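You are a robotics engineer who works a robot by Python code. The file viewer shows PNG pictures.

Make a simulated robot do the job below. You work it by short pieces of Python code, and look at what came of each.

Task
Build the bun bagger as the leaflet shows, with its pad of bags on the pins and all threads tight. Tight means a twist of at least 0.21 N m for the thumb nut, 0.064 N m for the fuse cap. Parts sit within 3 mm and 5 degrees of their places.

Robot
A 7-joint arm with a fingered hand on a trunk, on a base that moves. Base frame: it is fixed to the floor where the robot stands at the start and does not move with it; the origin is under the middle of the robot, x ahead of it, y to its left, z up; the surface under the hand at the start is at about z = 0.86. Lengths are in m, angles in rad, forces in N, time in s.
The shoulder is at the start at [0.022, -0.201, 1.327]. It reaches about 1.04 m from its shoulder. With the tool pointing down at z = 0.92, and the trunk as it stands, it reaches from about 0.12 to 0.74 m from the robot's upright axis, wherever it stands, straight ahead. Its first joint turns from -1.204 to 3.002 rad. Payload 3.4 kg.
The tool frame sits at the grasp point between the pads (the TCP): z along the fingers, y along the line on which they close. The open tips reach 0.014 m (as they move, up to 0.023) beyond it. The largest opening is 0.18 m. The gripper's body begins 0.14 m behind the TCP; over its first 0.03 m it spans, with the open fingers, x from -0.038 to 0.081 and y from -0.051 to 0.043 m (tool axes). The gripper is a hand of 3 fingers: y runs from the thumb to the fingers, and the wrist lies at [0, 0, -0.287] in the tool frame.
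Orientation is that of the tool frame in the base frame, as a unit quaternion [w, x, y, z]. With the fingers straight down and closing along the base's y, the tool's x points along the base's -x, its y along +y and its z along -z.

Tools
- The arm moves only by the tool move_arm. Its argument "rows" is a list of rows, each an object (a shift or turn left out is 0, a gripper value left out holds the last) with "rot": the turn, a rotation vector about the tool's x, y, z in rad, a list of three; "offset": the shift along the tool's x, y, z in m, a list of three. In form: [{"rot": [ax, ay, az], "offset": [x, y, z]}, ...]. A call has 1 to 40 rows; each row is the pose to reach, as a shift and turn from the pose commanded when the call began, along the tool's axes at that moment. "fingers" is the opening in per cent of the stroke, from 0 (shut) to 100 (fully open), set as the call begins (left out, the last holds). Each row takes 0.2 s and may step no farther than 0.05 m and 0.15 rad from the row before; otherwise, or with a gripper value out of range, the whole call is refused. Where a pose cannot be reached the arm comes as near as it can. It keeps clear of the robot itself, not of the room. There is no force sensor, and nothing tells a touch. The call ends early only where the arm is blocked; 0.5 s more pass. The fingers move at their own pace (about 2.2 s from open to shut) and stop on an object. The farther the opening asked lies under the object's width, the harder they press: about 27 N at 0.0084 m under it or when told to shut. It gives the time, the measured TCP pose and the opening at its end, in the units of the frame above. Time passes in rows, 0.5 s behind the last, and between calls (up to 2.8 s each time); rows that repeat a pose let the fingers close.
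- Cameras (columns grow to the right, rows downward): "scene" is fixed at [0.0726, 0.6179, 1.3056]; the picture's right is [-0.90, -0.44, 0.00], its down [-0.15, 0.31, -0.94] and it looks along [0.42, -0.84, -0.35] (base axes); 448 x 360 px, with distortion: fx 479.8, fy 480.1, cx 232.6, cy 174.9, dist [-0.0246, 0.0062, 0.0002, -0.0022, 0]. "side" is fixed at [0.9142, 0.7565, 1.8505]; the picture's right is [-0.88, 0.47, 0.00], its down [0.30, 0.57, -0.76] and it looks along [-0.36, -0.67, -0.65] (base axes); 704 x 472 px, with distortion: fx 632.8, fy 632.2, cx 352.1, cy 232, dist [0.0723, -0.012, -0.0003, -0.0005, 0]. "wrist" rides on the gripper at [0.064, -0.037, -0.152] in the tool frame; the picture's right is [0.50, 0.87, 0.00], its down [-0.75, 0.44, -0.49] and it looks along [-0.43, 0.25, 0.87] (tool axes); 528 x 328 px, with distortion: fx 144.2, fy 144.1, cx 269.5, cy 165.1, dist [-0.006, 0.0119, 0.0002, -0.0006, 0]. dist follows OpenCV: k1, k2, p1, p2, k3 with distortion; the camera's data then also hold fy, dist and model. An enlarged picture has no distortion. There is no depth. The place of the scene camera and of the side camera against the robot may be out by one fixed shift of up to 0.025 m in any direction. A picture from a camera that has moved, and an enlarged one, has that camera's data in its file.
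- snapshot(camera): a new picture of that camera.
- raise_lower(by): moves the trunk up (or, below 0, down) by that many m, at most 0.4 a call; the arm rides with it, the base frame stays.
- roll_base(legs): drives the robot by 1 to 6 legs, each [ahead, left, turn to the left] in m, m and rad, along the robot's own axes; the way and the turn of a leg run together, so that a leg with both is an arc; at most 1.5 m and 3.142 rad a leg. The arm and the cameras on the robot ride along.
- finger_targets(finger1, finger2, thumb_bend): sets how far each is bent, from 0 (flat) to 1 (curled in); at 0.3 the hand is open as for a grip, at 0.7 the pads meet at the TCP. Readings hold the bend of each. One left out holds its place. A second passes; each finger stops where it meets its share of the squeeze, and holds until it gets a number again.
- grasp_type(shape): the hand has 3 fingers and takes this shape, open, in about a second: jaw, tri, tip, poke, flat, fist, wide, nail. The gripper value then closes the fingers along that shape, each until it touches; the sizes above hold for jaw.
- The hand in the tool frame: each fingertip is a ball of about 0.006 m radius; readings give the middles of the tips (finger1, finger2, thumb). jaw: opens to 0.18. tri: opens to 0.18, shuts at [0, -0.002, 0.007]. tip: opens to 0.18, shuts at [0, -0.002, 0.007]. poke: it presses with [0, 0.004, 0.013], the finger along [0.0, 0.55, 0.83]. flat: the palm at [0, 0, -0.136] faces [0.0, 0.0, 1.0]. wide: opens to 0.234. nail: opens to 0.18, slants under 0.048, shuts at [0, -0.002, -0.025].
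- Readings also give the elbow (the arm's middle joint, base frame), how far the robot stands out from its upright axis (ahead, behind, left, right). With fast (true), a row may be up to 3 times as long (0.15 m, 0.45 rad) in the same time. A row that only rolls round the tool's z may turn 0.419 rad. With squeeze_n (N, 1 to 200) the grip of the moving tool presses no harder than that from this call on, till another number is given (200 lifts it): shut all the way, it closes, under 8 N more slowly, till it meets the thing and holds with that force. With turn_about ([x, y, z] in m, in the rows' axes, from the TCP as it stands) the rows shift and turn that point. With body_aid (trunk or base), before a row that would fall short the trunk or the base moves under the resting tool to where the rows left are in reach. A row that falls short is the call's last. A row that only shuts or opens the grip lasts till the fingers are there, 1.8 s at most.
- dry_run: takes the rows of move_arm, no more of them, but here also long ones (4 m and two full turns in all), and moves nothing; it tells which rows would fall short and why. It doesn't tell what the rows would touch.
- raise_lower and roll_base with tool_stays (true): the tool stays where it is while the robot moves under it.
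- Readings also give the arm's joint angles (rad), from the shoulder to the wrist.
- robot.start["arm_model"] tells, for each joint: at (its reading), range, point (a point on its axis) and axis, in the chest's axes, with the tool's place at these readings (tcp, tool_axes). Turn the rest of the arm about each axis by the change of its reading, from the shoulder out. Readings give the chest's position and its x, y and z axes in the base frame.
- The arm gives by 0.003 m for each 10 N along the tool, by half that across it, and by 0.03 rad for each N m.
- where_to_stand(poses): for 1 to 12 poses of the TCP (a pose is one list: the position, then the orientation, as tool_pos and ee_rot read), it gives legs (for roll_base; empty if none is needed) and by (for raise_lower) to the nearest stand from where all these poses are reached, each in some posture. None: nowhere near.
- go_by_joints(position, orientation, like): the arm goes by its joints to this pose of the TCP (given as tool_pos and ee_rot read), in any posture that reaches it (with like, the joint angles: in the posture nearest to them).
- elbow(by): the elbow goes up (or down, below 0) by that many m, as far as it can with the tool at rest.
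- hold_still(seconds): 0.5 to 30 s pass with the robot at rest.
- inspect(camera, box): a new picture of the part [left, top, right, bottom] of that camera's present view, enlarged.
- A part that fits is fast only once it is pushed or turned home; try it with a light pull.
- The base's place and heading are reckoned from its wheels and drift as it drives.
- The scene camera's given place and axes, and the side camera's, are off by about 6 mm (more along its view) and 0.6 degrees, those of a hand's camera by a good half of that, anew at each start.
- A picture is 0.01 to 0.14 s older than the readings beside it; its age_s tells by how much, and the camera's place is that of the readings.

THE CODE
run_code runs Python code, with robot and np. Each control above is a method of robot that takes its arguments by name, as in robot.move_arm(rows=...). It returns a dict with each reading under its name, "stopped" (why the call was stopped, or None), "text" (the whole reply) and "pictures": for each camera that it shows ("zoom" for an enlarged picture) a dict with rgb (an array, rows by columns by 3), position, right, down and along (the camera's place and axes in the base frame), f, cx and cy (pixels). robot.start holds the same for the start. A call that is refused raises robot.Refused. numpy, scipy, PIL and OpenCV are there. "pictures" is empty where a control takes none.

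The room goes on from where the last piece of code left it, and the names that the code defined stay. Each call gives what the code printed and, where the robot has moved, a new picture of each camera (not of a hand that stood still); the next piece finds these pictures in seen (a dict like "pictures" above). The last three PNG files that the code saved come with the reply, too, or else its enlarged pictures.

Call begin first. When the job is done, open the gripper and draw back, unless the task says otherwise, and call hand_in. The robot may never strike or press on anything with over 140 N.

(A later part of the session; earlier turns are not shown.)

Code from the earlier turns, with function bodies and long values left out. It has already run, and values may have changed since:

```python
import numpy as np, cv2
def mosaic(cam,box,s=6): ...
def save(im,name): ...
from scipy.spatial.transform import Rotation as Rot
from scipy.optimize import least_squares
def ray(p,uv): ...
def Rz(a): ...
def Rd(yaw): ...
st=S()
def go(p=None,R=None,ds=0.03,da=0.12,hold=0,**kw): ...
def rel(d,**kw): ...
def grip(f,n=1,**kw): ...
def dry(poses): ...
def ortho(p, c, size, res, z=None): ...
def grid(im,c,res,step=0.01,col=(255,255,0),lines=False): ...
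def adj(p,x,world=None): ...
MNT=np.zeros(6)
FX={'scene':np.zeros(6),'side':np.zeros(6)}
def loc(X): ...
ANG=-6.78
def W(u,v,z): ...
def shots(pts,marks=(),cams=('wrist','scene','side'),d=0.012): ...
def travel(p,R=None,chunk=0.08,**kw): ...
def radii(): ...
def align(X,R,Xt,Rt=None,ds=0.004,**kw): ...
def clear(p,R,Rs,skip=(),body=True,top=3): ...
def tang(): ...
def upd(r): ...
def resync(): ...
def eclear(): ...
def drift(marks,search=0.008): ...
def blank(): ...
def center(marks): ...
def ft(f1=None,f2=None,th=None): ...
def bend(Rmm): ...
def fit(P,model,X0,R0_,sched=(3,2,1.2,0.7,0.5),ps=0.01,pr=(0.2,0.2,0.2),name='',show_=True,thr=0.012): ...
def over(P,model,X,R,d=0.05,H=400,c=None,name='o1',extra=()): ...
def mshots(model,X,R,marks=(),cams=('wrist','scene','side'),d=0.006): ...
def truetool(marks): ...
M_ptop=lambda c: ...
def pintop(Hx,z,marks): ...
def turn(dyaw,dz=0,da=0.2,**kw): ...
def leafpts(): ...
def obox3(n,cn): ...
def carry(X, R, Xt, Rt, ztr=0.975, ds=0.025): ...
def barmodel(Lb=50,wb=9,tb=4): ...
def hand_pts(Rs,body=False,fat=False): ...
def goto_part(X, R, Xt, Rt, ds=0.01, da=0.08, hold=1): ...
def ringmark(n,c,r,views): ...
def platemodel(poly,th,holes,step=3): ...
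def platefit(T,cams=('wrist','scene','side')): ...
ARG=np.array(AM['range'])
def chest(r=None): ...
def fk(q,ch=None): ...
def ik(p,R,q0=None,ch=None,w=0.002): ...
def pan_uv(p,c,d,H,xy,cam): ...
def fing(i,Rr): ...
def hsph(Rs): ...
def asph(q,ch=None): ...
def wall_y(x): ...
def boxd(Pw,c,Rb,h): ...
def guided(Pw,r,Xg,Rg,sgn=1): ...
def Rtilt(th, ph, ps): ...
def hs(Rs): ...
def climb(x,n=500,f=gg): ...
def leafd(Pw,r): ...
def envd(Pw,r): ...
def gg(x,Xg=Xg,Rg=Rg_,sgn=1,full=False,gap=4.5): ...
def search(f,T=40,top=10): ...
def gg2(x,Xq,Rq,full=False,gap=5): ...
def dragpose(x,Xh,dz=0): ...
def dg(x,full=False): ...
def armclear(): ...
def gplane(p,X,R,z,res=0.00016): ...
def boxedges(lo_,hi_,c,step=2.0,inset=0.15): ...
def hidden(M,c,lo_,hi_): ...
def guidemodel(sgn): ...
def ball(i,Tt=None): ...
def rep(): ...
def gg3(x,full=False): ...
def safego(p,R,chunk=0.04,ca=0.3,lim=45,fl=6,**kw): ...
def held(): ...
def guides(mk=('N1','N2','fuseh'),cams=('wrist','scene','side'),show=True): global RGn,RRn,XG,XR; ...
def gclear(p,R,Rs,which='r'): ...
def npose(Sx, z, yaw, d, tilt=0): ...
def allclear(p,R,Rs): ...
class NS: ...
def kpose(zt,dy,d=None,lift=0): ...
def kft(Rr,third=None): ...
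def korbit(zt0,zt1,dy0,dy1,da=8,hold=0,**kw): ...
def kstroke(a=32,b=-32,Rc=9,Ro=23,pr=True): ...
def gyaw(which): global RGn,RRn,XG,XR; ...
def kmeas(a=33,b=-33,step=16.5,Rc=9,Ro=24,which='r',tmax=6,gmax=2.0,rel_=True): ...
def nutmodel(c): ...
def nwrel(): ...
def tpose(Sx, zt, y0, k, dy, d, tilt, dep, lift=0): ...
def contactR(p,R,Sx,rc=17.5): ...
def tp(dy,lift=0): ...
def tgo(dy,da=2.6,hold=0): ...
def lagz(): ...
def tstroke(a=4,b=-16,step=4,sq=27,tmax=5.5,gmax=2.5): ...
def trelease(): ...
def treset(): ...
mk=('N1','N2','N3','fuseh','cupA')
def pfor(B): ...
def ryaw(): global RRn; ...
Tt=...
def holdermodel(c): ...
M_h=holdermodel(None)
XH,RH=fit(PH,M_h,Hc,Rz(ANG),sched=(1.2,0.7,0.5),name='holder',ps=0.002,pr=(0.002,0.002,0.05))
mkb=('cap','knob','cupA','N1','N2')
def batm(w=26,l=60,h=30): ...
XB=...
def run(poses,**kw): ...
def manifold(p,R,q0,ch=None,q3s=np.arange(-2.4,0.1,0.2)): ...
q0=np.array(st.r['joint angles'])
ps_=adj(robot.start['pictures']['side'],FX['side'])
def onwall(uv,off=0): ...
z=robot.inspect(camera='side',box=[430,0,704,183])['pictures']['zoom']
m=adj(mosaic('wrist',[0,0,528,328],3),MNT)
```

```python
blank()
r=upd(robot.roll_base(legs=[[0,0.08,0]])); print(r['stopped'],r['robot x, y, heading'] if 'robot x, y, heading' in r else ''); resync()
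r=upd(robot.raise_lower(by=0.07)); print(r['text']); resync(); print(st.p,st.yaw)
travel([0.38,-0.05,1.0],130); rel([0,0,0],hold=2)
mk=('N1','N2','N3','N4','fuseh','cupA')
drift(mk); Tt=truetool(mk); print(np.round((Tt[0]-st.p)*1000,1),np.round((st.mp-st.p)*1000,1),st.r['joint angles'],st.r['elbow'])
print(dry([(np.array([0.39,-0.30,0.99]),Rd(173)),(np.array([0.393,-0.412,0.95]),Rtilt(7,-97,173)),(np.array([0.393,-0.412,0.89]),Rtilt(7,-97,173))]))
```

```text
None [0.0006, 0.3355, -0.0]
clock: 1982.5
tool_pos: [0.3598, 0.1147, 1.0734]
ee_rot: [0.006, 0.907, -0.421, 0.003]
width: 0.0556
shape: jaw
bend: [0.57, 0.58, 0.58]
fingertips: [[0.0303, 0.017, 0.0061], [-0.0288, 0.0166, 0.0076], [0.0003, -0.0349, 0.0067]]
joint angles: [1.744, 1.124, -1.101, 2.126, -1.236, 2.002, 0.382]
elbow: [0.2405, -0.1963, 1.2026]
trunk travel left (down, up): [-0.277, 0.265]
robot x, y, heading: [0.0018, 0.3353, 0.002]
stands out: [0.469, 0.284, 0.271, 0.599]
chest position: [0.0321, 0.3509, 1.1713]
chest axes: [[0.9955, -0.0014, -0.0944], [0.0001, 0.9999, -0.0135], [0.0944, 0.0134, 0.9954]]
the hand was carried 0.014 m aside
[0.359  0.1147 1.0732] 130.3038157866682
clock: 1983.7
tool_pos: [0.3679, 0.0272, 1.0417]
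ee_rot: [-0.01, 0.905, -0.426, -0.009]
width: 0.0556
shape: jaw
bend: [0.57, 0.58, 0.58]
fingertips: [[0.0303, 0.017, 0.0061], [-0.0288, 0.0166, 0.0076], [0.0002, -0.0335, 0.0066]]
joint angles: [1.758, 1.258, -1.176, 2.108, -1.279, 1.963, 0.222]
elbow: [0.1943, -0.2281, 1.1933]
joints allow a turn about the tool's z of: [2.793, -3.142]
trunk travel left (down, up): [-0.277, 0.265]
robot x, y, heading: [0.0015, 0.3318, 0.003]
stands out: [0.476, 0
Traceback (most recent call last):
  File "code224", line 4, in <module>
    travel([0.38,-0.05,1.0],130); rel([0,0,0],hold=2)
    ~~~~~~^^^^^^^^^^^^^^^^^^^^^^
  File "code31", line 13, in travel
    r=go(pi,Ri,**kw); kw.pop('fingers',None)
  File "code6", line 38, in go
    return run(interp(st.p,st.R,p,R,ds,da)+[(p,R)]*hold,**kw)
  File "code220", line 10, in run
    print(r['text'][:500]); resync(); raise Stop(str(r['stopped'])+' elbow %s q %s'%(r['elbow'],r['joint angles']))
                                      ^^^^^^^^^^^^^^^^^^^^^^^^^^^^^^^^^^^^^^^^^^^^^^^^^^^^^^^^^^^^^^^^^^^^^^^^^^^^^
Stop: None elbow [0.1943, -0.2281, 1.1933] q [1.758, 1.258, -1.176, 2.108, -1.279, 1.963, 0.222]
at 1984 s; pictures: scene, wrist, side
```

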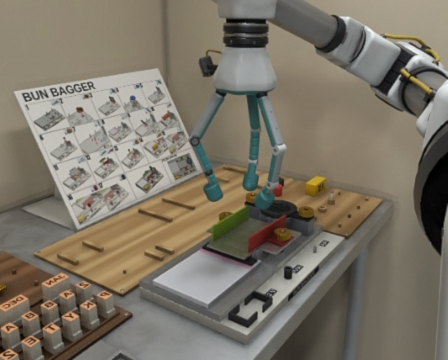

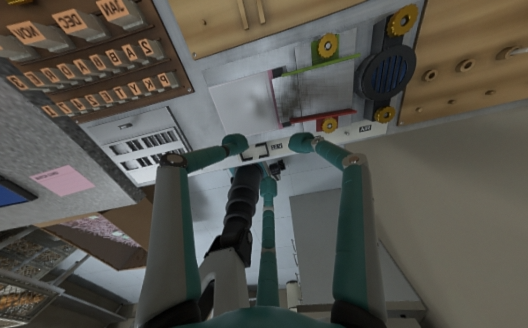

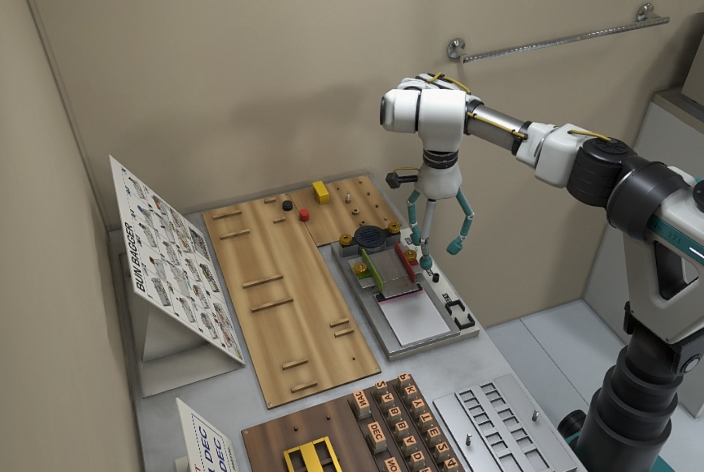

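```python
blank()
for i in range(4):
    r=upd(robot.hold_still(seconds=1.0)); print(st.mp,r['chest position'],r['robot x, y, heading'])
resync(); rel([0,0,0],hold=2); print(st.p,st.mp); resync()
travel([0.38,-0.05,1.0],130); rel([0,0,0],hold=2)
mk=('N1','N2','N3','N4','fuseh','cupA')
drift(mk); Tt=truetool(mk); print(np.round((Tt[0]-st.p)*1000,1),np.round((st.mp-st.p)*1000,1),st.r['joint angles'],st.r['elbow'])
print(dry([(np.array([0.39,-0.30,0.99]),Rd(173)),(np.array([0.393,-0.412,0.95]),Rtilt(7,-97,173)),(np.array([0.393,-0.412,0.89]),Rtilt(7,-97,173))]))
```

```text
[0.3673 0.0571 1.049 ] [0.0353, 0.3343, 1.1682] [0.0068, 0.3357, -0.003]
[0.3681 0.0564 1.0477] [0.0351, 0.3428, 1.168] [0.0035, 0.3353, -0.003]
[0.3657 0.038  1.0433] [0.0333, 0.3269, 1.1681] [0.002, 0.3315, -0.001]
[0.3658 0.0362 1.0433] [0.0342, 0.3191, 1.1674] [0.0019, 0.3311, -0.001]
[0.3669 0.0368 1.0436] [0.3668 0.0423 1.0459]
wfix [-0.5  2.2  1.9 -1.2 -0.2 -1.2] {'N1': 0.06, 'N3': 0.08, 'N4': 0.14, 'fuseh': 0.02, 'cupA': 0.03}
wfix [-0.  -0.   0.1  0.  -0.2 -0. ] {'N1': 0.01, 'N2': 0.64, 'N3': 0.06, 'N4': 0.2, 'fuseh': 0.05, 'cupA': 0.06}
drift [-0.0019  0.0029  0.    ] 0.03316177438238132
[1.  0.5 0.1] [-0.8  0.8 -0.3] [1.637, 1.496, -1.19, 2.028, -1.422, 1.887, -0.141] [0.1096, -0.2484, 1.1749]
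every row is in reach
fingertips at the last pose, as now bent (base frame): [[0.423, -0.437, 0.887], [0.365, -0.43, 0.887], [0.4, -0.382, 0.881]]
at 1993 s; pictures: scene, wrist, side
```

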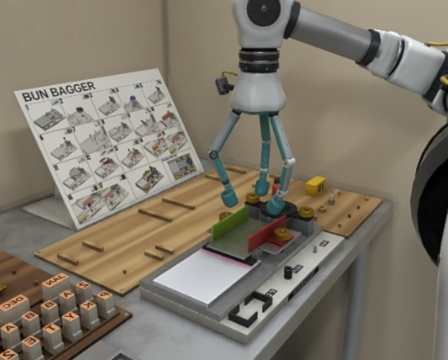

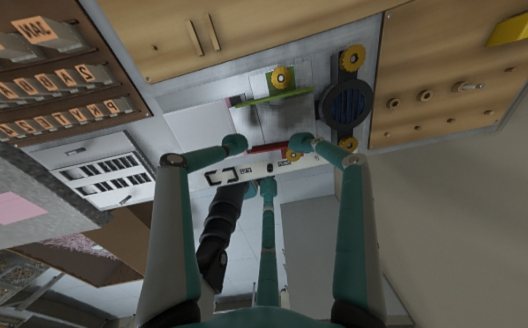

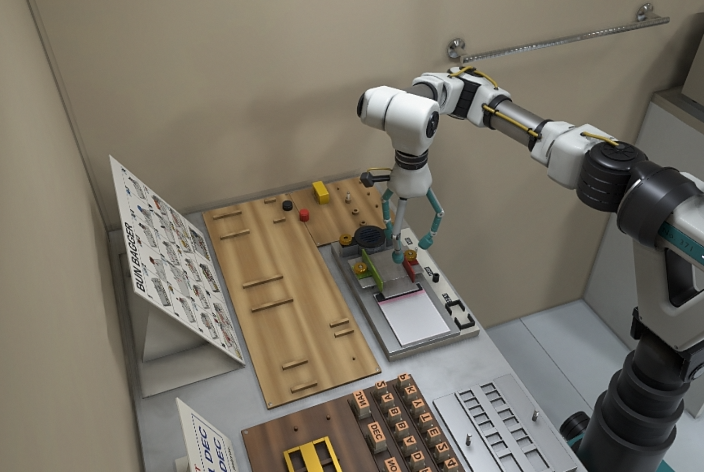

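```python
blank()
for i in range(8):
    r=upd(robot.hold_still(seconds=0.7)); print(r['clock'],np.round((st.mp-st.p)*1000,1),r['chest position'],r['robot x, y, heading'])
Tt=truetool(mk); print(np.round((Tt[0]-st.p)*1000,1))
```

```text
1993.2 [-0.8  1.  -0.3] [0.0337, 0.3264, 1.1688] [0.0005, 0.3329, -0.0]
1993.9 [-0.8  0.9 -0.3] [0.0337, 0.3265, 1.1688] [0.0005, 0.3328, -0.0]
1994.6 [-0.8  0.8 -0.3] [0.0337, 0.3266, 1.1688] [0.0005, 0.3328, -0.0]
1995.3 [-0.8  0.8 -0.3] [0.0337, 0.3265, 1.1688] [0.0005, 0.3328, -0.0]
1996.0 [-0.8  0.9 -0.3] [0.0337, 0.3265, 1.1688] [0.0005, 0.3328, -0.0]
1996.7 [-0.8  0.9 -0.3] [0.0337, 0.3265, 1.1688] [0.0005, 0.3328, -0.0]
1997.4 [-0.8  0.9 -0.3] [0.0337, 0.3265, 1.1688] [0.0005, 0.3328, -0.0]
1998.1 [-0.8  0.9 -0.3] [0.0337, 0.3265, 1.1688] [0.0005, 0.3328, -0.0]
[1.  0.5 0.1]
at 1998 s; pictures: scene, wrist, side
```

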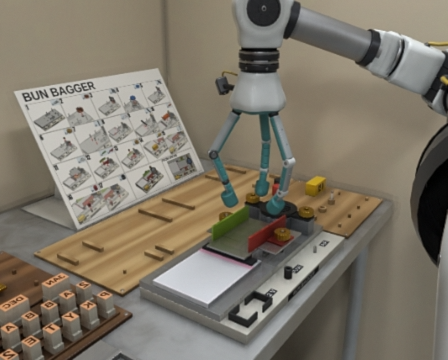

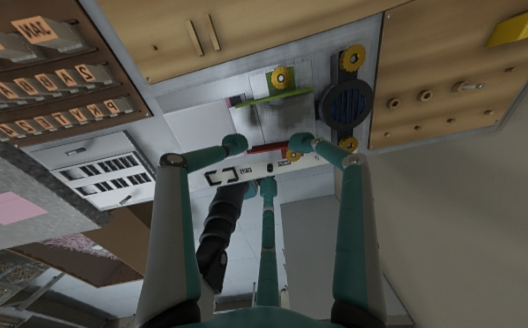

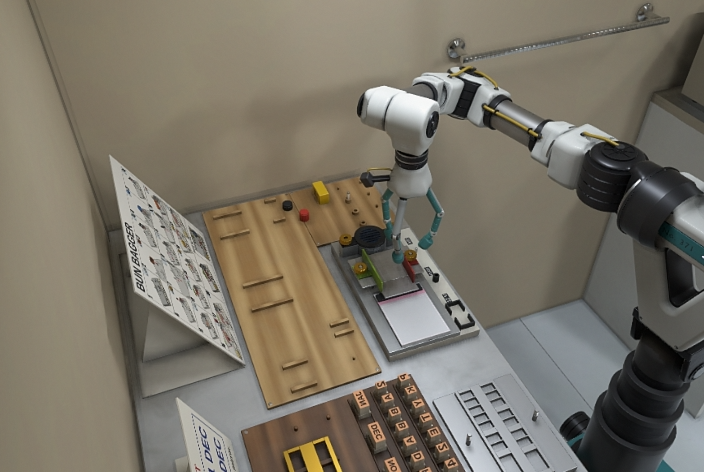

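```python
blank()
travel([0.39,-0.28,0.99],172.5); print(armclear(),st.r['joint angles'],st.r['elbow'])
safego([0.393,-0.405,0.945],Rtilt(8,-97.5,172.5)); rel([0,0,0],hold=2); print(st.r['elbow'])
center(mkb)
PB=shots([XB+[0.02,0.035,0],XB+[-0.02,-0.035,0],XB+[0.02,0.035,-0.03],XB+[-0.02,-0.035,-0.03]],mkb,d=0.006)
def batm(w=26,l=60,h=29.5,ins=0.3): return lambda c: boxedges([-w/2,-l/2,-h],[w/2,l/2,0],c,inset=ins)
for w,l,h in ((25,60,29),(26,60,30),(26,60,29),(26,60,28),(27,60,29)):
    X_,R_=fit(PB,batm(w,l,h),XB,Rz(ANG),name='bat %s'%((w,l,h),),ps=0.003,pr=(0.005,0.005,0.2))
XB,RB=fit(PB,batm(26,60,29),XB,Rz(ANG),ps=0.003,pr=(0.005,0.005,0.2))
over(PB,batm(26,60,29),XB,RB,d=0.045,H=440,c=XB-[0,0,0.012]); print(XB)
```

```text
{'fore': 115, 'elbow': 129, 'leaf': 305, 'wall': 170, 'table': 103} [1.529, 1.662, -1.14, 1.501, -1.588, 1.861, -1.599] [0.0469, -0.2545, 1.1779]
{'fore': 37, 'elbow': 132, 'leaf': 275, 'wall': 62, 'table': 56} [1.443, 1.628, -1.141, 1.234, -1.77, 1.721, -1.864] [-0.2 -0.   3. ]
[0.059, -0.2552, 1.1802]
tcp err [1.3 0.5 2.6]
wfix [-0.1 -0.8 -0.4 -0.   0.1 -1. ] {'cap': 0.05, 'knob': 0.04}
bat (25, 60, 29) loc [  35.7 -247.5  896.3] rot [ 0.04 -0.49 -0.  ] {'wrist': '66/159', 'scene': '66/159', 'side': '63/159'}
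bat (26, 60, 30) loc [  35.3 -247.7  896.5] rot [-0.04  0.08 -0.1 ] {'wrist': '89/165', 'scene': '70/165', 'side': '58/165'}
bat (26, 60, 29) loc [  35.3 -247.8  895.7] rot [-0.39 -0.09 -0.02] {'wrist': '72/162', 'scene': '66/162', 'side': '72/162'}
bat (26, 60, 28) loc [  35.5 -247.7  895.8] rot [-0.54 -0.26  0.38] {'wrist': '59/162', 'scene': '71/162', 'side': '75/162'}
bat (27, 60, 29) loc [  35.2 -247.4  896.3] rot [-0.21  0.44 -0.16] {'wrist': '53/162', 'scene': '60/162', 'side': '57/162'}
 loc [  35.3 -247.8  895.7] rot [-0.39 -0.09 -0.02] {'wrist': '72/162', 'scene': '66/162', 'side': '72/162'}
[ 0.3908 -0.426   0.8957]
at 2006 s; pictures: scene, wrist, side, o1.png
```

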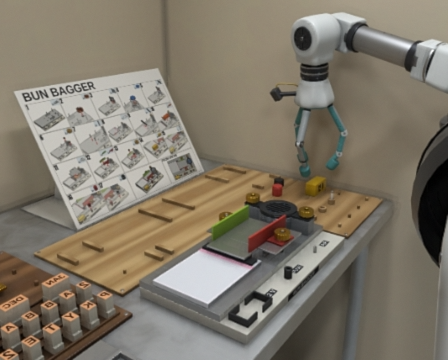

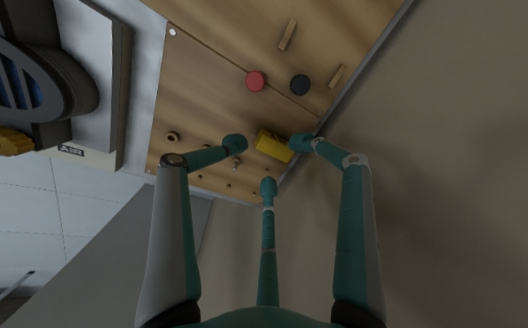

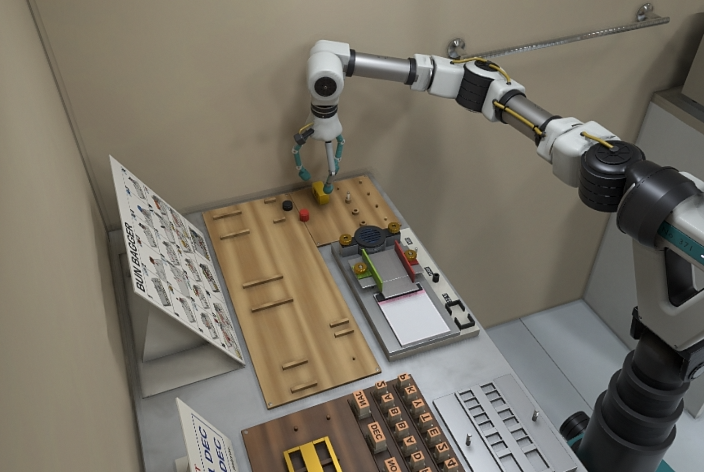

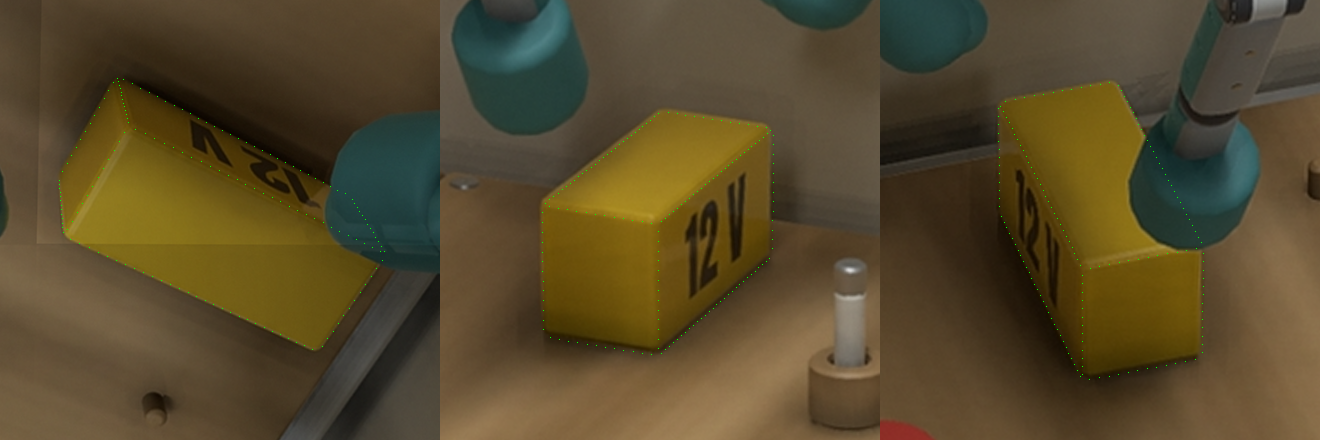

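```python
blank()
M_b=batm(26,60,29.6,0.35)
XB=W(35.3,-247.7,896.5); RB=Rz(ANG)
V=(W(0,1,0)-W(0,0,0))*1000
Rg=Rtilt(6,-97.5,172.5); pg=XB+V*0.014+[0,0,-0.008]-Rg@[0,0,0.009]
print(pg,clear(pg,Rg,[34,34,34],skip=('bat','wall','leaflet')))
safego(pg+[0,0,0.025],Rg); center(('cap','knob','cupA')); go(pg+[0,0,0.012],hold=1); center(('cap','knob','cupA')); go(pg,ds=0.005,hold=1); print(armclear(),np.round((st.mp-st.p)*1000,1))
grip(0,n=6,squeeze_n=12); print(radii(),tang())
rel([0,0,0.012],ds=0.004,hold=1); print(radii(),tang())
PB=mshots(M_b,XB+[0,0,0.012],RB,('cap','knob','cupA')); X_,R_=fit(PB,M_b,XB+[0,0,0.012],RB,name='bat',ps=0.003); over(PB,M_b,X_,R_,d=0.045,H=440,c=X_-[0,0,0.012])
```

```text
[ 0.3928 -0.411   0.8975] [(11.3, 'board', 2), (41.4, 'fusecup', 1), (42.4, 'knob', 0)]
{'fore': 21, 'elbow': 131, 'leaf': 266, 'wall': 54, 'table': 29} [1.403, 1.632, -1.178, 1.189, -1.714, 1.653, -1.895] [-0.8 -0.8 -2.5]
tcp err [-0.3 -1.3 -0.9]
tcp err [0.2 0.3 0.4]
{'fore': 22, 'elbow': 131, 'leaf': 260, 'wall': 55, 'table': 7} [0.2 0.1 0. ]
(array([20.6, 18.7, 19.3]), array([6.6, 7.5, 6.3])) [-0.6 -0.  -0.2]
(array([20.6, 18.7, 17.9]), array([6.6, 7.5, 5.9])) [-0.6 -0.   0.3]
wfix [-1.2 -0.8  1.4 -0.1 -0.1 -0.7] {'cap': 0.04, 'knob': 0.06}
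bat loc [  37.3 -249.7  909. ] rot [ 1.35 -0.37 -0.43] {'wrist': '74/162', 'scene': '46/162', 'side': '47/162'}
at 2012 s; pictures: scene, wrist, side, o1.png
```

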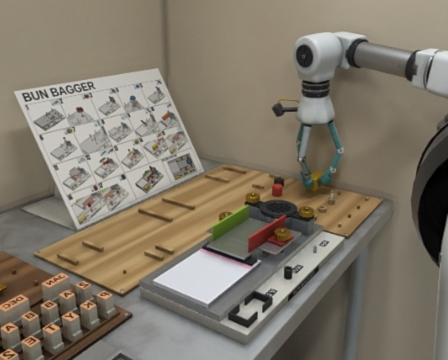

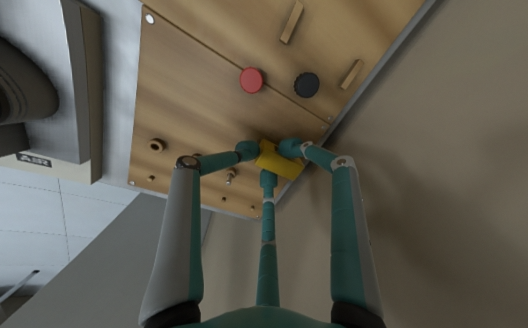

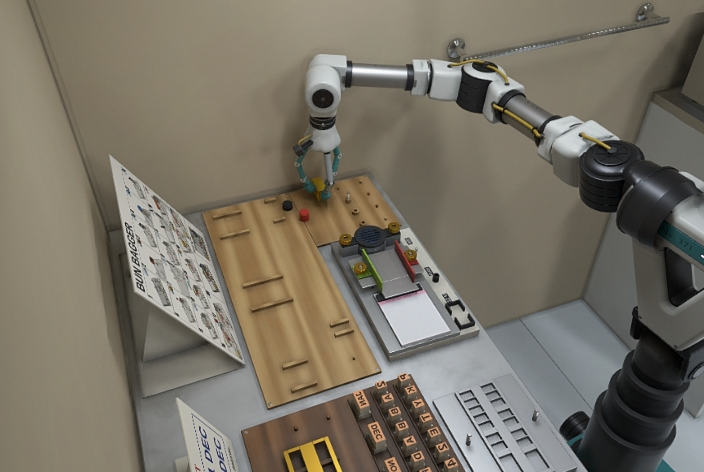

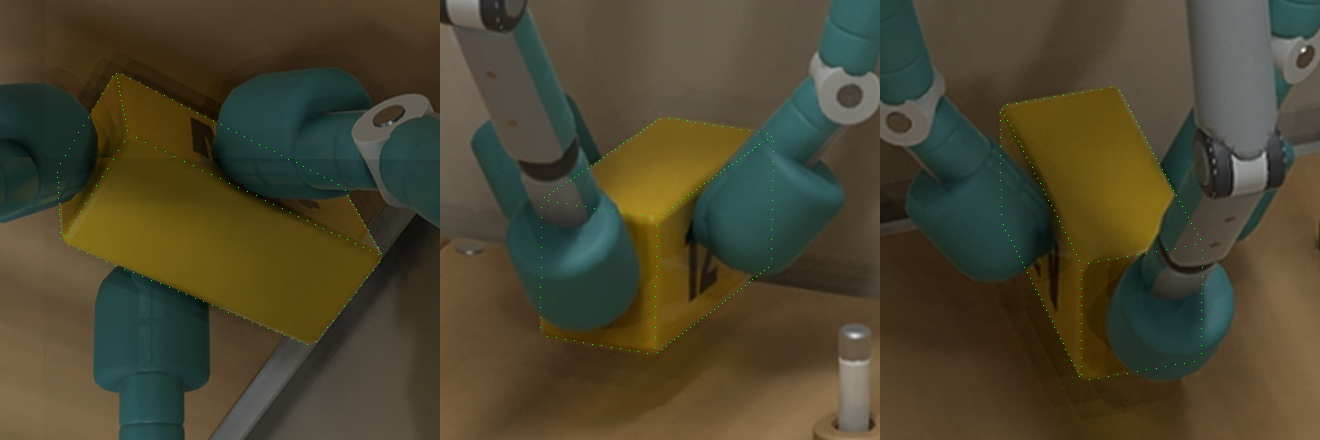

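```python
blank()
off=st.p-X_; XBh=X_.copy(); RBh=R_.copy()
Xt=XH+[0,0,0.0192+0.025]   # battery top when its bottom is 14 mm over the walls
pn=Xt+off; print(pn)
print(dry([(np.array([0.393,-0.40,0.995]),st.R),(np.array([0.34,-0.1,0.995]),st.R),(np.r_[pn[:2],0.995],st.R),(pn-[0,0,0.025],st.R)]))
safego([0.394,-0.395,0.995],st.R,ds=0.015); print(radii(),tang())
travel([0.34,-0.10,0.995],ds=0.025); print(radii(),tang(),st.r['joint angles'])
travel(np.r_[pn[:2],0.985],ds=0.02); print(radii(),tang(),st.r['joint angles'])
go(pn+[0,0,0.005],ds=0.012,hold=3); print(st.r['joint angles'],np.round((st.mp-st.p)*1000,1))
mkh=('fuseh','N4','N3','N2')
Xe=st.p-off
PB=shots([Xe+[0.02,0.035,0],Xe+[-0.02,-0.035,0],XH+[0.025,0.04,0],XH+[-0.025,-0.04,0]],mkh,d=0.006); X_,R_=fit(PB,M_b,Xe,RBh,name='bat',ps=0.003)
X2,R2=fit(PB,M_h,XH,RH,sched=(1.2,0.7,0.5),name='holder',ps=0.002,pr=(0.002,0.002,0.02))
save(np.vstack([over(PB,M_b,X_,R_,d=0.055,H=440,c=X_-[0,0,0.03],name=None),over(PB,M_h,XH,RH,d=0.055,H=440,name=None)]),'o1')
```

```text
[0.3247 0.1019 0.9349]
every row is in reach
fingertips at the last pose, as now bent (base frame): [[0.341, 0.086, 0.902], [0.308, 0.091, 0.901], [0.327, 0.116, 0.899]]
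{'fore': 38, 'elbow': 133, 'leaf': 300, 'wall': 75, 'table': 105} [1.464, 1.6, -1.014, 1.21, -1.81, 1.864, -1.885] [ 0.9 -0.2 -1. ]
(array([21.4, 18.7, 17.9]), array([7.3, 7.5, 5.9])) [ 0.6 -0.   0.3]
(array([21.4, 18.8, 17. ]), array([7.3, 7. , 6.6])) [ 0.6 -0.9 -0.6] [1.367, 1.648, -0.915, 2.101, -1.473, 1.918, -0.983]
(array([21.4, 18.8, 17.2]), array([7.3, 7. , 7.3])) [ 0.6 -0.9 -0.1] [1.581, 1.098, -1.136, 2.33, -1.375, 1.969, -0.194]
[1.543, 1.136, -1.246, 2.361, -1.485, 1.868, -0.22] [-2.2 -0.1 -2.5]
wfix [ 0.3  0.5  0.5 -0.7 -0.2 -0.5] {'N4': 0.08, 'N3': 0.02, 'N2': 0.06}
bat loc [-98.5 248.8 937.1] rot [ 0.12 -0.47 -1.22] {'wrist': '60/162', 'scene': '48/162', 'side': '43/162'}
holder loc [-97.5 249.9 890.3] rot [-0.07  0.04  0.02] {'wrist': '23/210', 'scene': '83/210', 'side': '86/210'}
at 2024 s; pictures: scene, wrist, side, o1.png
```

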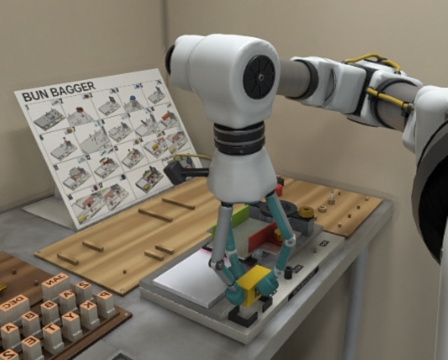

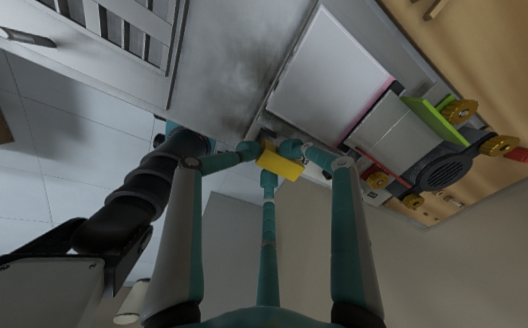

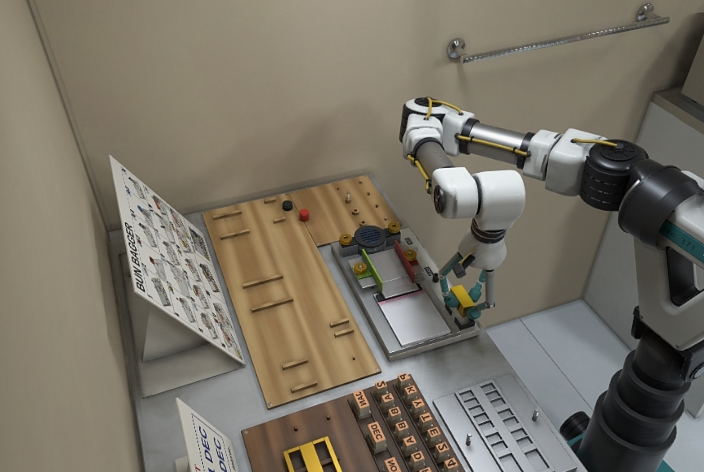

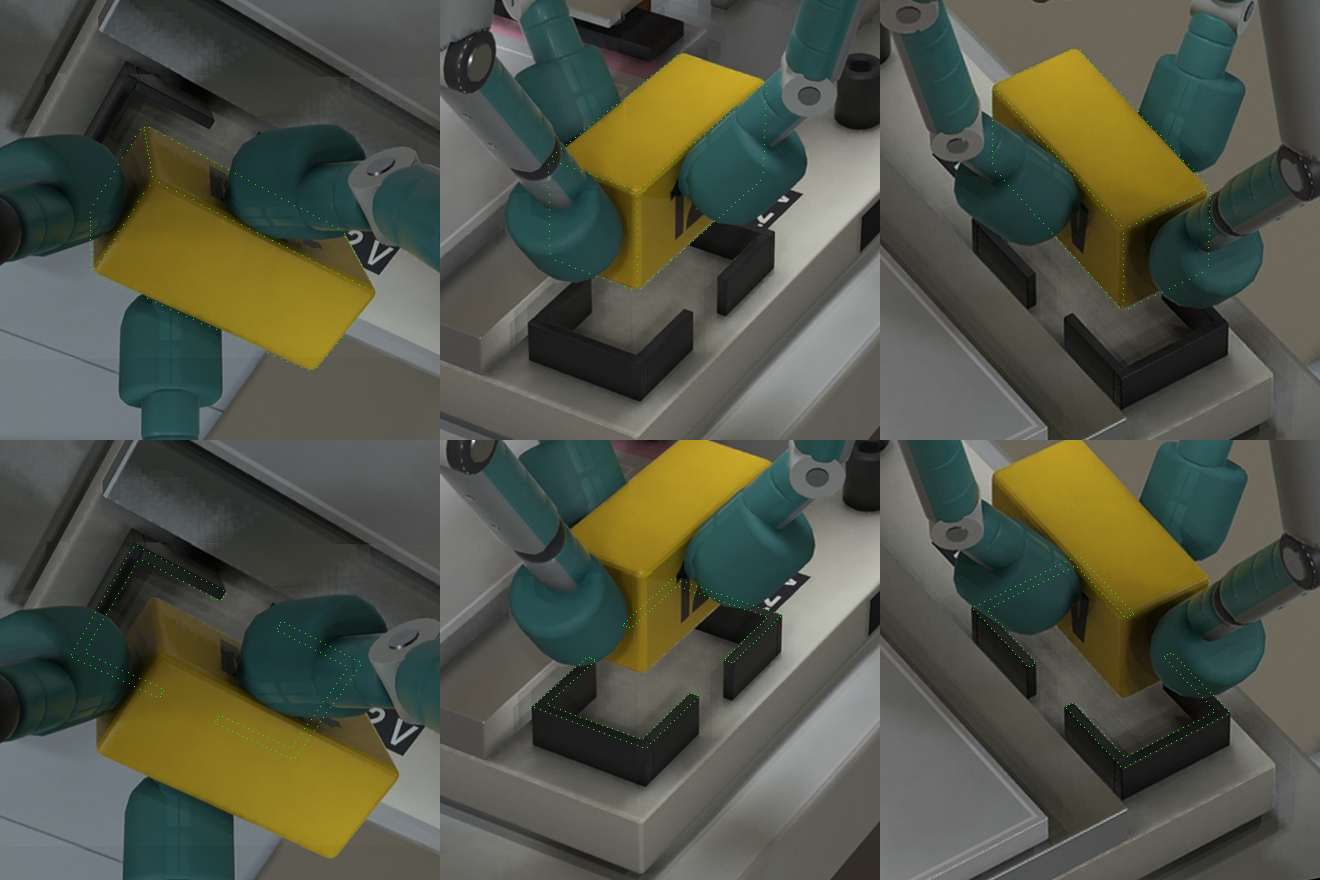

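```python
blank()
def bmeas(Xe,Re,cams=('wrist','scene','side'),show=False):
    P=shots([Xe+[0.02,0.035,0],Xe+[-0.02,-0.035,0],XH+[0.025,0.04,0],XH+[-0.025,-0.04,0]],mkh if 'wrist' in cams else (),cams,d=0.006)
    X,R=fit(P,M_b,Xe,Re,sched=(2,1.2,0.7,0.5),name='bat',ps=0.002,pr=(0.03,0.03,0.05))
    if show: over(P,M_b,X,R,d=0.045,H=440,c=X-[0,0,0.018])
    return X,R
for z in (0.9265,0.9235,0.9225):
    Xt=np.r_[XH[:2],z]; align(X_,R_,Xt,Rz(ANG),hold=2); X_,R_=bmeas(Xt,Rz(ANG),show=True); print(radii(),tang())
```

```text
wfix [-0.7 -0.2 -1.1 -0.7  0.4  0.4] {'N4': 0.11, 'N3': 0.06, 'N2': 0.1}
bat loc [-97.2 249.9 926.7] rot [ 0.01 -0.11 -0.27] {'wrist': '55/162', 'scene': '44/162', 'side': '38/162'}
(array([19.4, 19. , 17.2]), array([6.6, 6.7, 7.3])) [ 0.2 -0.5 -0.1]
wfix [ 0.4 -0.7  1.  -0.2 -0.   0.3] {'N4': 0.01}
bat loc [-97.7 250.4 924. ] rot [0.05 0.12 0.46] {'wrist': '49/162', 'scene': '37/162', 'side': '43/162'}
(array([19.4, 18.1, 17.2]), array([6.6, 7. , 7.3])) [ 0.2 -0.7 -0.1]
wfix [ 0.2 -0.6 -0.6 -1.  -0.1  0.4] {'N4': 0.19, 'N3': 0.1, 'N2': 0.11}
bat loc [-97.4 249.6 922.2] rot [ 0.42 -0.64 -0.45] {'wrist': '63/162', 'scene': '43/162', 'side': '37/162'}
(array([19.4, 18.1, 17.2]), array([6.6, 7. , 7.3])) [ 0.2 -0.7 -0.1]
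at 2027 s; pictures: scene, wrist, side, o1.png
```

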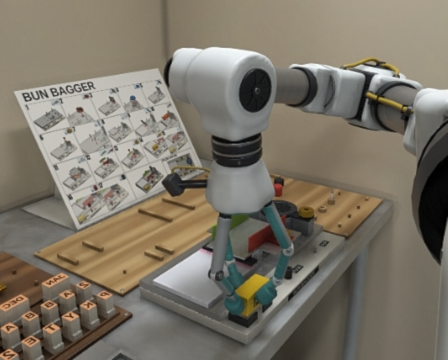

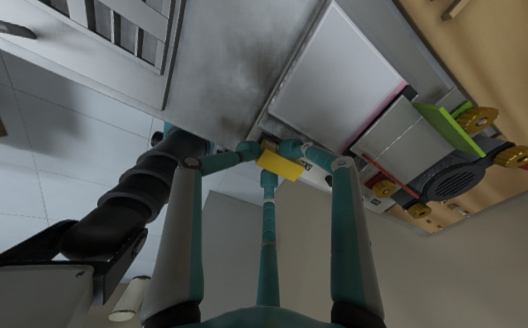

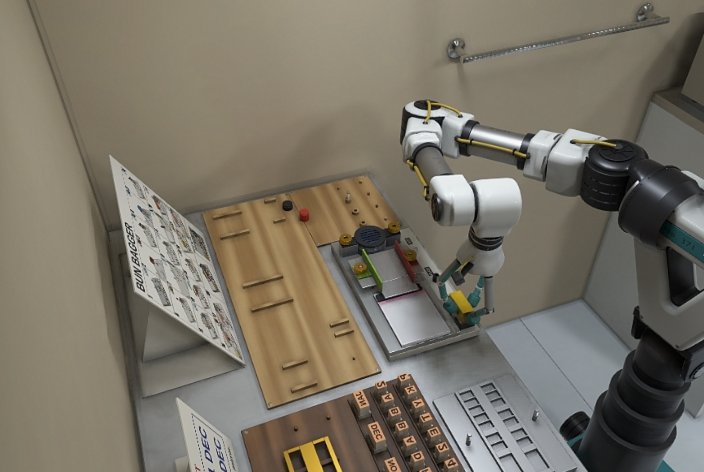

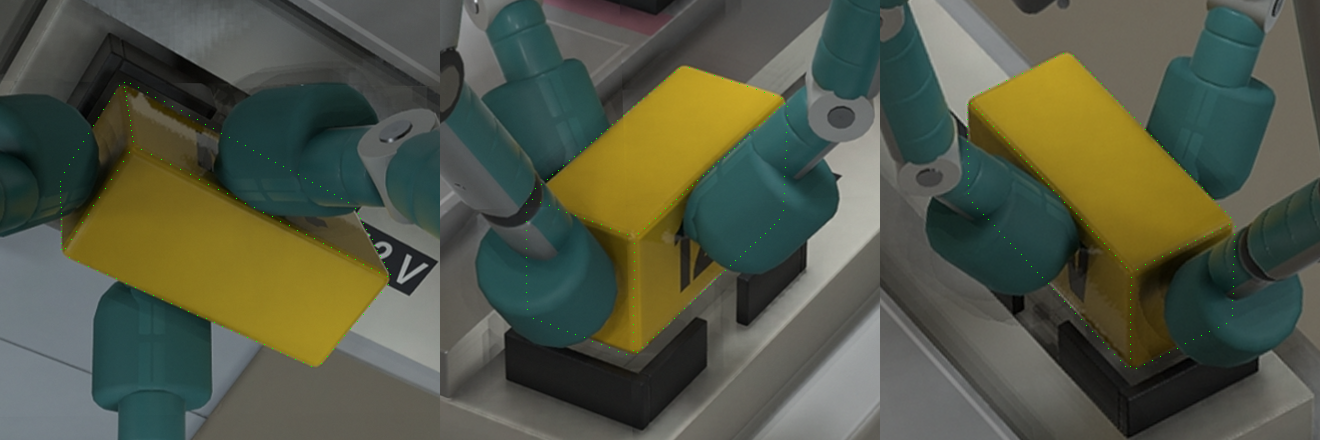

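```python
blank()
def half(R,Rt,f=0.5): return Rot.from_rotvec(Rot.from_matrix(Rt@R.T).as_rotvec()*f).as_matrix()@R
Xt=np.r_[(XH[:2]+X_[:2])/2,0.9215]; align(X_,R_,Xt,half(R_,Rz(ANG)),hold=1); X_,R_=bmeas(Xt,Rz(ANG))
for i in range(2):
    rel([0,0,-0.002],ds=0.001,hold=1); X_,R_=bmeas(X_-[0,0,0.002],R_,show=True); print(radii(),tang(),np.round((st.mp-st.p)*1000,1))
```

```text
wfix [ 0.3 -0.6  0.1 -0.7 -0.1 -1. ] {'N4': 0.14, 'N3': 0.04, 'N2': 0.07}
bat loc [-97.5 249.2 921. ] rot [-1.03 -0.85  0.95] {'wrist': '45/162', 'scene': '40/162', 'side': '47/162'}
wfix [-0.2 -0.5 -0.  -1.2  0.3  0.5] {'N4': 0.13, 'N3': 0.05, 'N2': 0.11}
bat loc [-97.7 249.7 918.6] rot [-0.58 -2.13  0.57] {'wrist': '62/162', 'scene': '38/162', 'side': '54/162'}
(array([19.4, 18.1, 17.2]), array([6.6, 7. , 7.3])) [ 0.2 -0.7 -0.1] [-0.2  0.8 -2.7]
wfix [ 1.4 -0.3 -0.4 -0.8  0.   0.6] {'N4': 0.15, 'N3': 0.05, 'N2': 0.08}
bat loc [-97.3 249.7 917.5] rot [-0.92 -0.82  0.46] {'wrist': '46/162', 'scene': '27/162', 'side': '42/162'}
(array([19.1, 18. , 15.9]), array([6. , 6.6, 6.8])) [ 2.4 -1.3  0.4] [-1.  -0.2 -0.4]
at 2030 s; pictures: scene, wrist, side, o1.png
```

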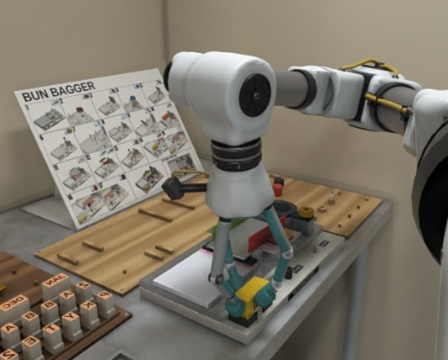

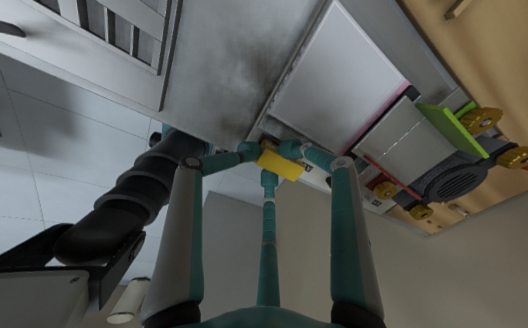

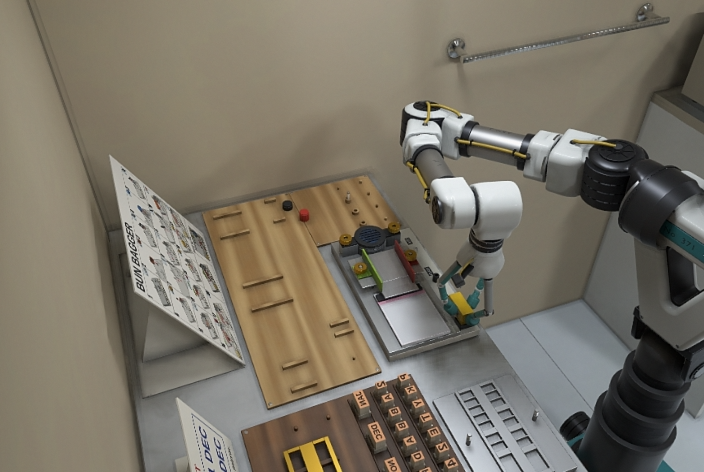

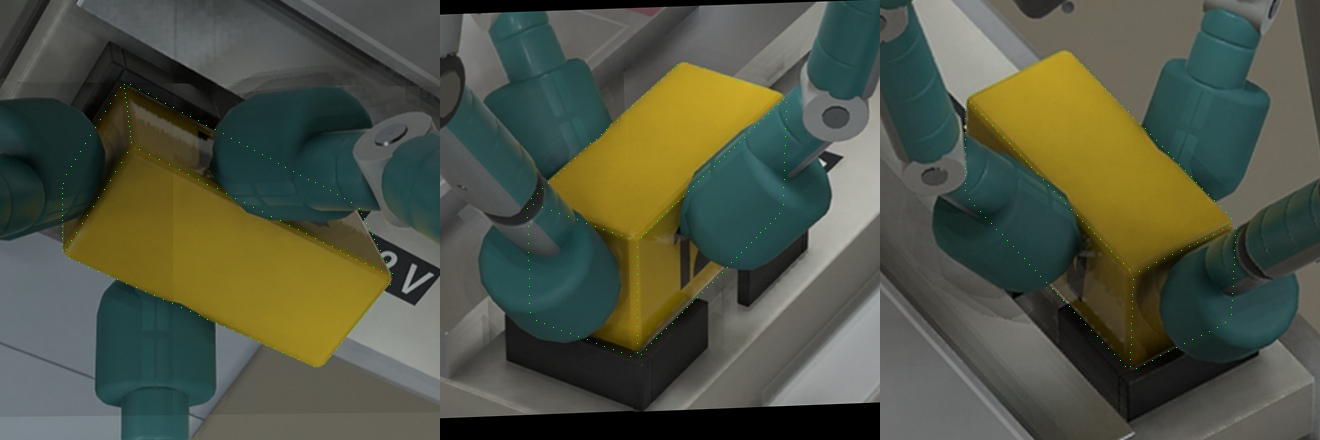

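```python
blank()
for i in range(6):
    rel([0,0,-0.002],ds=0.001,hold=1); z0=X_[2]; X_,R_=bmeas(X_-[0,0,0.0015],R_,show=True); print(radii(),tang(),np.round((st.mp-st.p)*1000,1))
    if X_[2]<0.9097 or z0-X_[2]<0.0006 or np.abs(tang()).max()>4.5: break
```

```text
wfix [ 1.3 -0.2  0.3 -2.   0.2  1. ] {'N4': 0.2, 'N3': 0.05, 'N2': 0.13}
bat loc [-97.1 250.6 916.8] rot [-2.05 -0.05 -0.1 ] {'wrist': '59/162', 'scene': '38/162', 'side': '41/162'}
(array([18.5, 16.8, 15.9]), array([5.9, 5.9, 6.8])) [-0.1 -1.2  0.4] [-1.8 -0.3 -1.5]
wfix [ 0.1  0.1 -0.8 -0.9  0.6  0.2] {'N4': 0.14, 'N3': 0.04, 'N2': 0.11}
bat loc [-97.5 250.  913.6] rot [-0.58 -0.7  -0.54] {'wrist': '53/162', 'scene': '30/162', 'side': '38/162'}
(array([18.5, 16.8, 15.8]), array([5.9, 5.9, 6.2])) [-0.1 -1.2  0.8] [-1.8 -0.2 -2.6]
wfix [ 0.3 -0.6  1.  -0.2 -0.   0.2] {'N4': 0.01}
bat loc [-97.7 249.7 910.8] rot [-1.11 -1.85  0.12] {'wrist': '57/162', 'scene': '34/162', 'side': '43/162'}
(array([18.5, 16.8, 15.8]), array([5.9, 5.9, 6.2])) [-0.1 -1.2  0.8] [-1.6  0.6 -2.6]
wfix [ 0.1 -0.2 -0.  -1.3  0.3 -0.7] {'N4': 0.2, 'N3': 0.04, 'N2': 0.13}
bat loc [-98.1 249.6 909.1] rot [-1.16 -1.79  0.17] {'wrist': '41/162', 'scene': '40/162', 'side': '40/162'}
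(array([18.5, 16.8, 15.8]), array([5.9, 5.9, 6.2])) [-0.1 -1.2  0.8] [-2.7  0.5 -2.1]
at 2033 s; pictures: scene, wrist, side, o1.png
```

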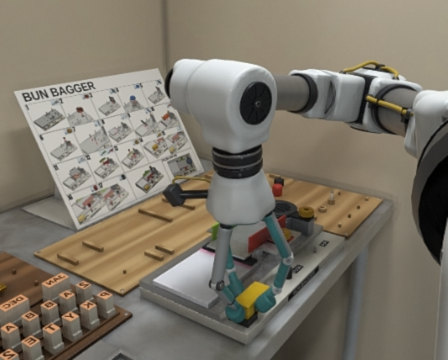

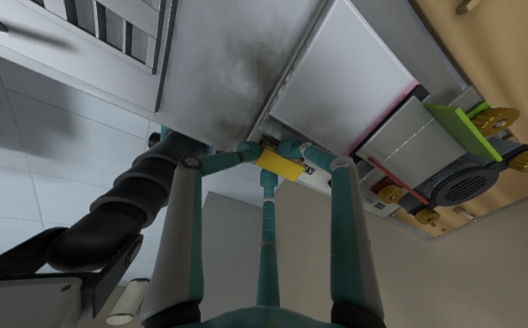

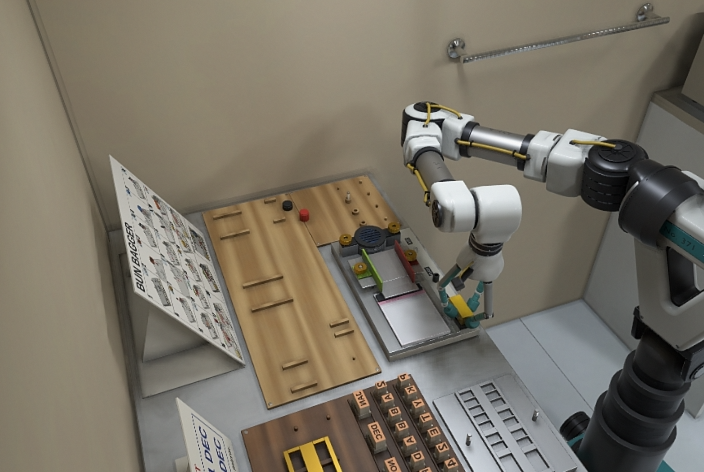

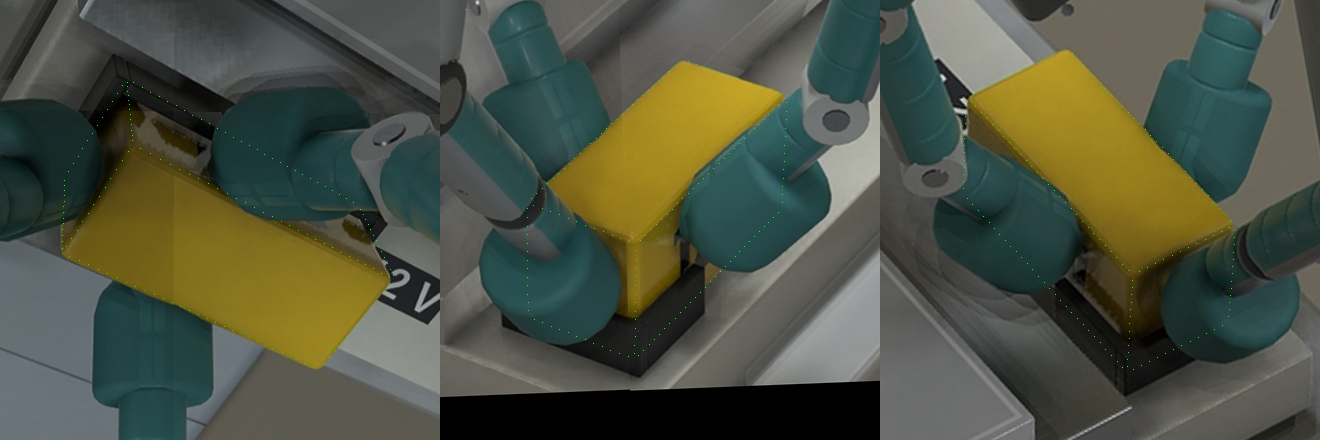

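```python
blank()
rel([0,0,-0.0008],hold=1); ft(bend(28),bend(28),bend(29)); upd(robot.hold_still(seconds=0.5)); print(radii(),tang())
rel([0,0,0.03],ds=0.006,hold=1); go([st.p[0]+0.01,st.p[1]-0.03,0.98],Rd(140),ds=0.015,hold=2); st.yaw=140
X_,R_=bmeas(np.r_[XH[:2],0.909],Rz(ANG),show=True); XBf,RBf=X_,R_; print(loc(XH))
```

```text
(array([29. , 29.6, 31.2]), array([7.2, 6.9, 7.7])) [ 0.2 -1.2  0. ]
wfix [0.8 0.1 0.6 0.1 0.4 1.9] {'fuseh': 0.13, 'N4': 0.16, 'N2': 0.01}
bat loc [-97.2 249.7 907.8] rot [-0.82  1.21  0.02] {'wrist': '35/137', 'scene': '67/162', 'side': '50/162'}
[-97.6 249.9 890.2]
at 2038 s; pictures: scene, wrist, side, o1.png
```

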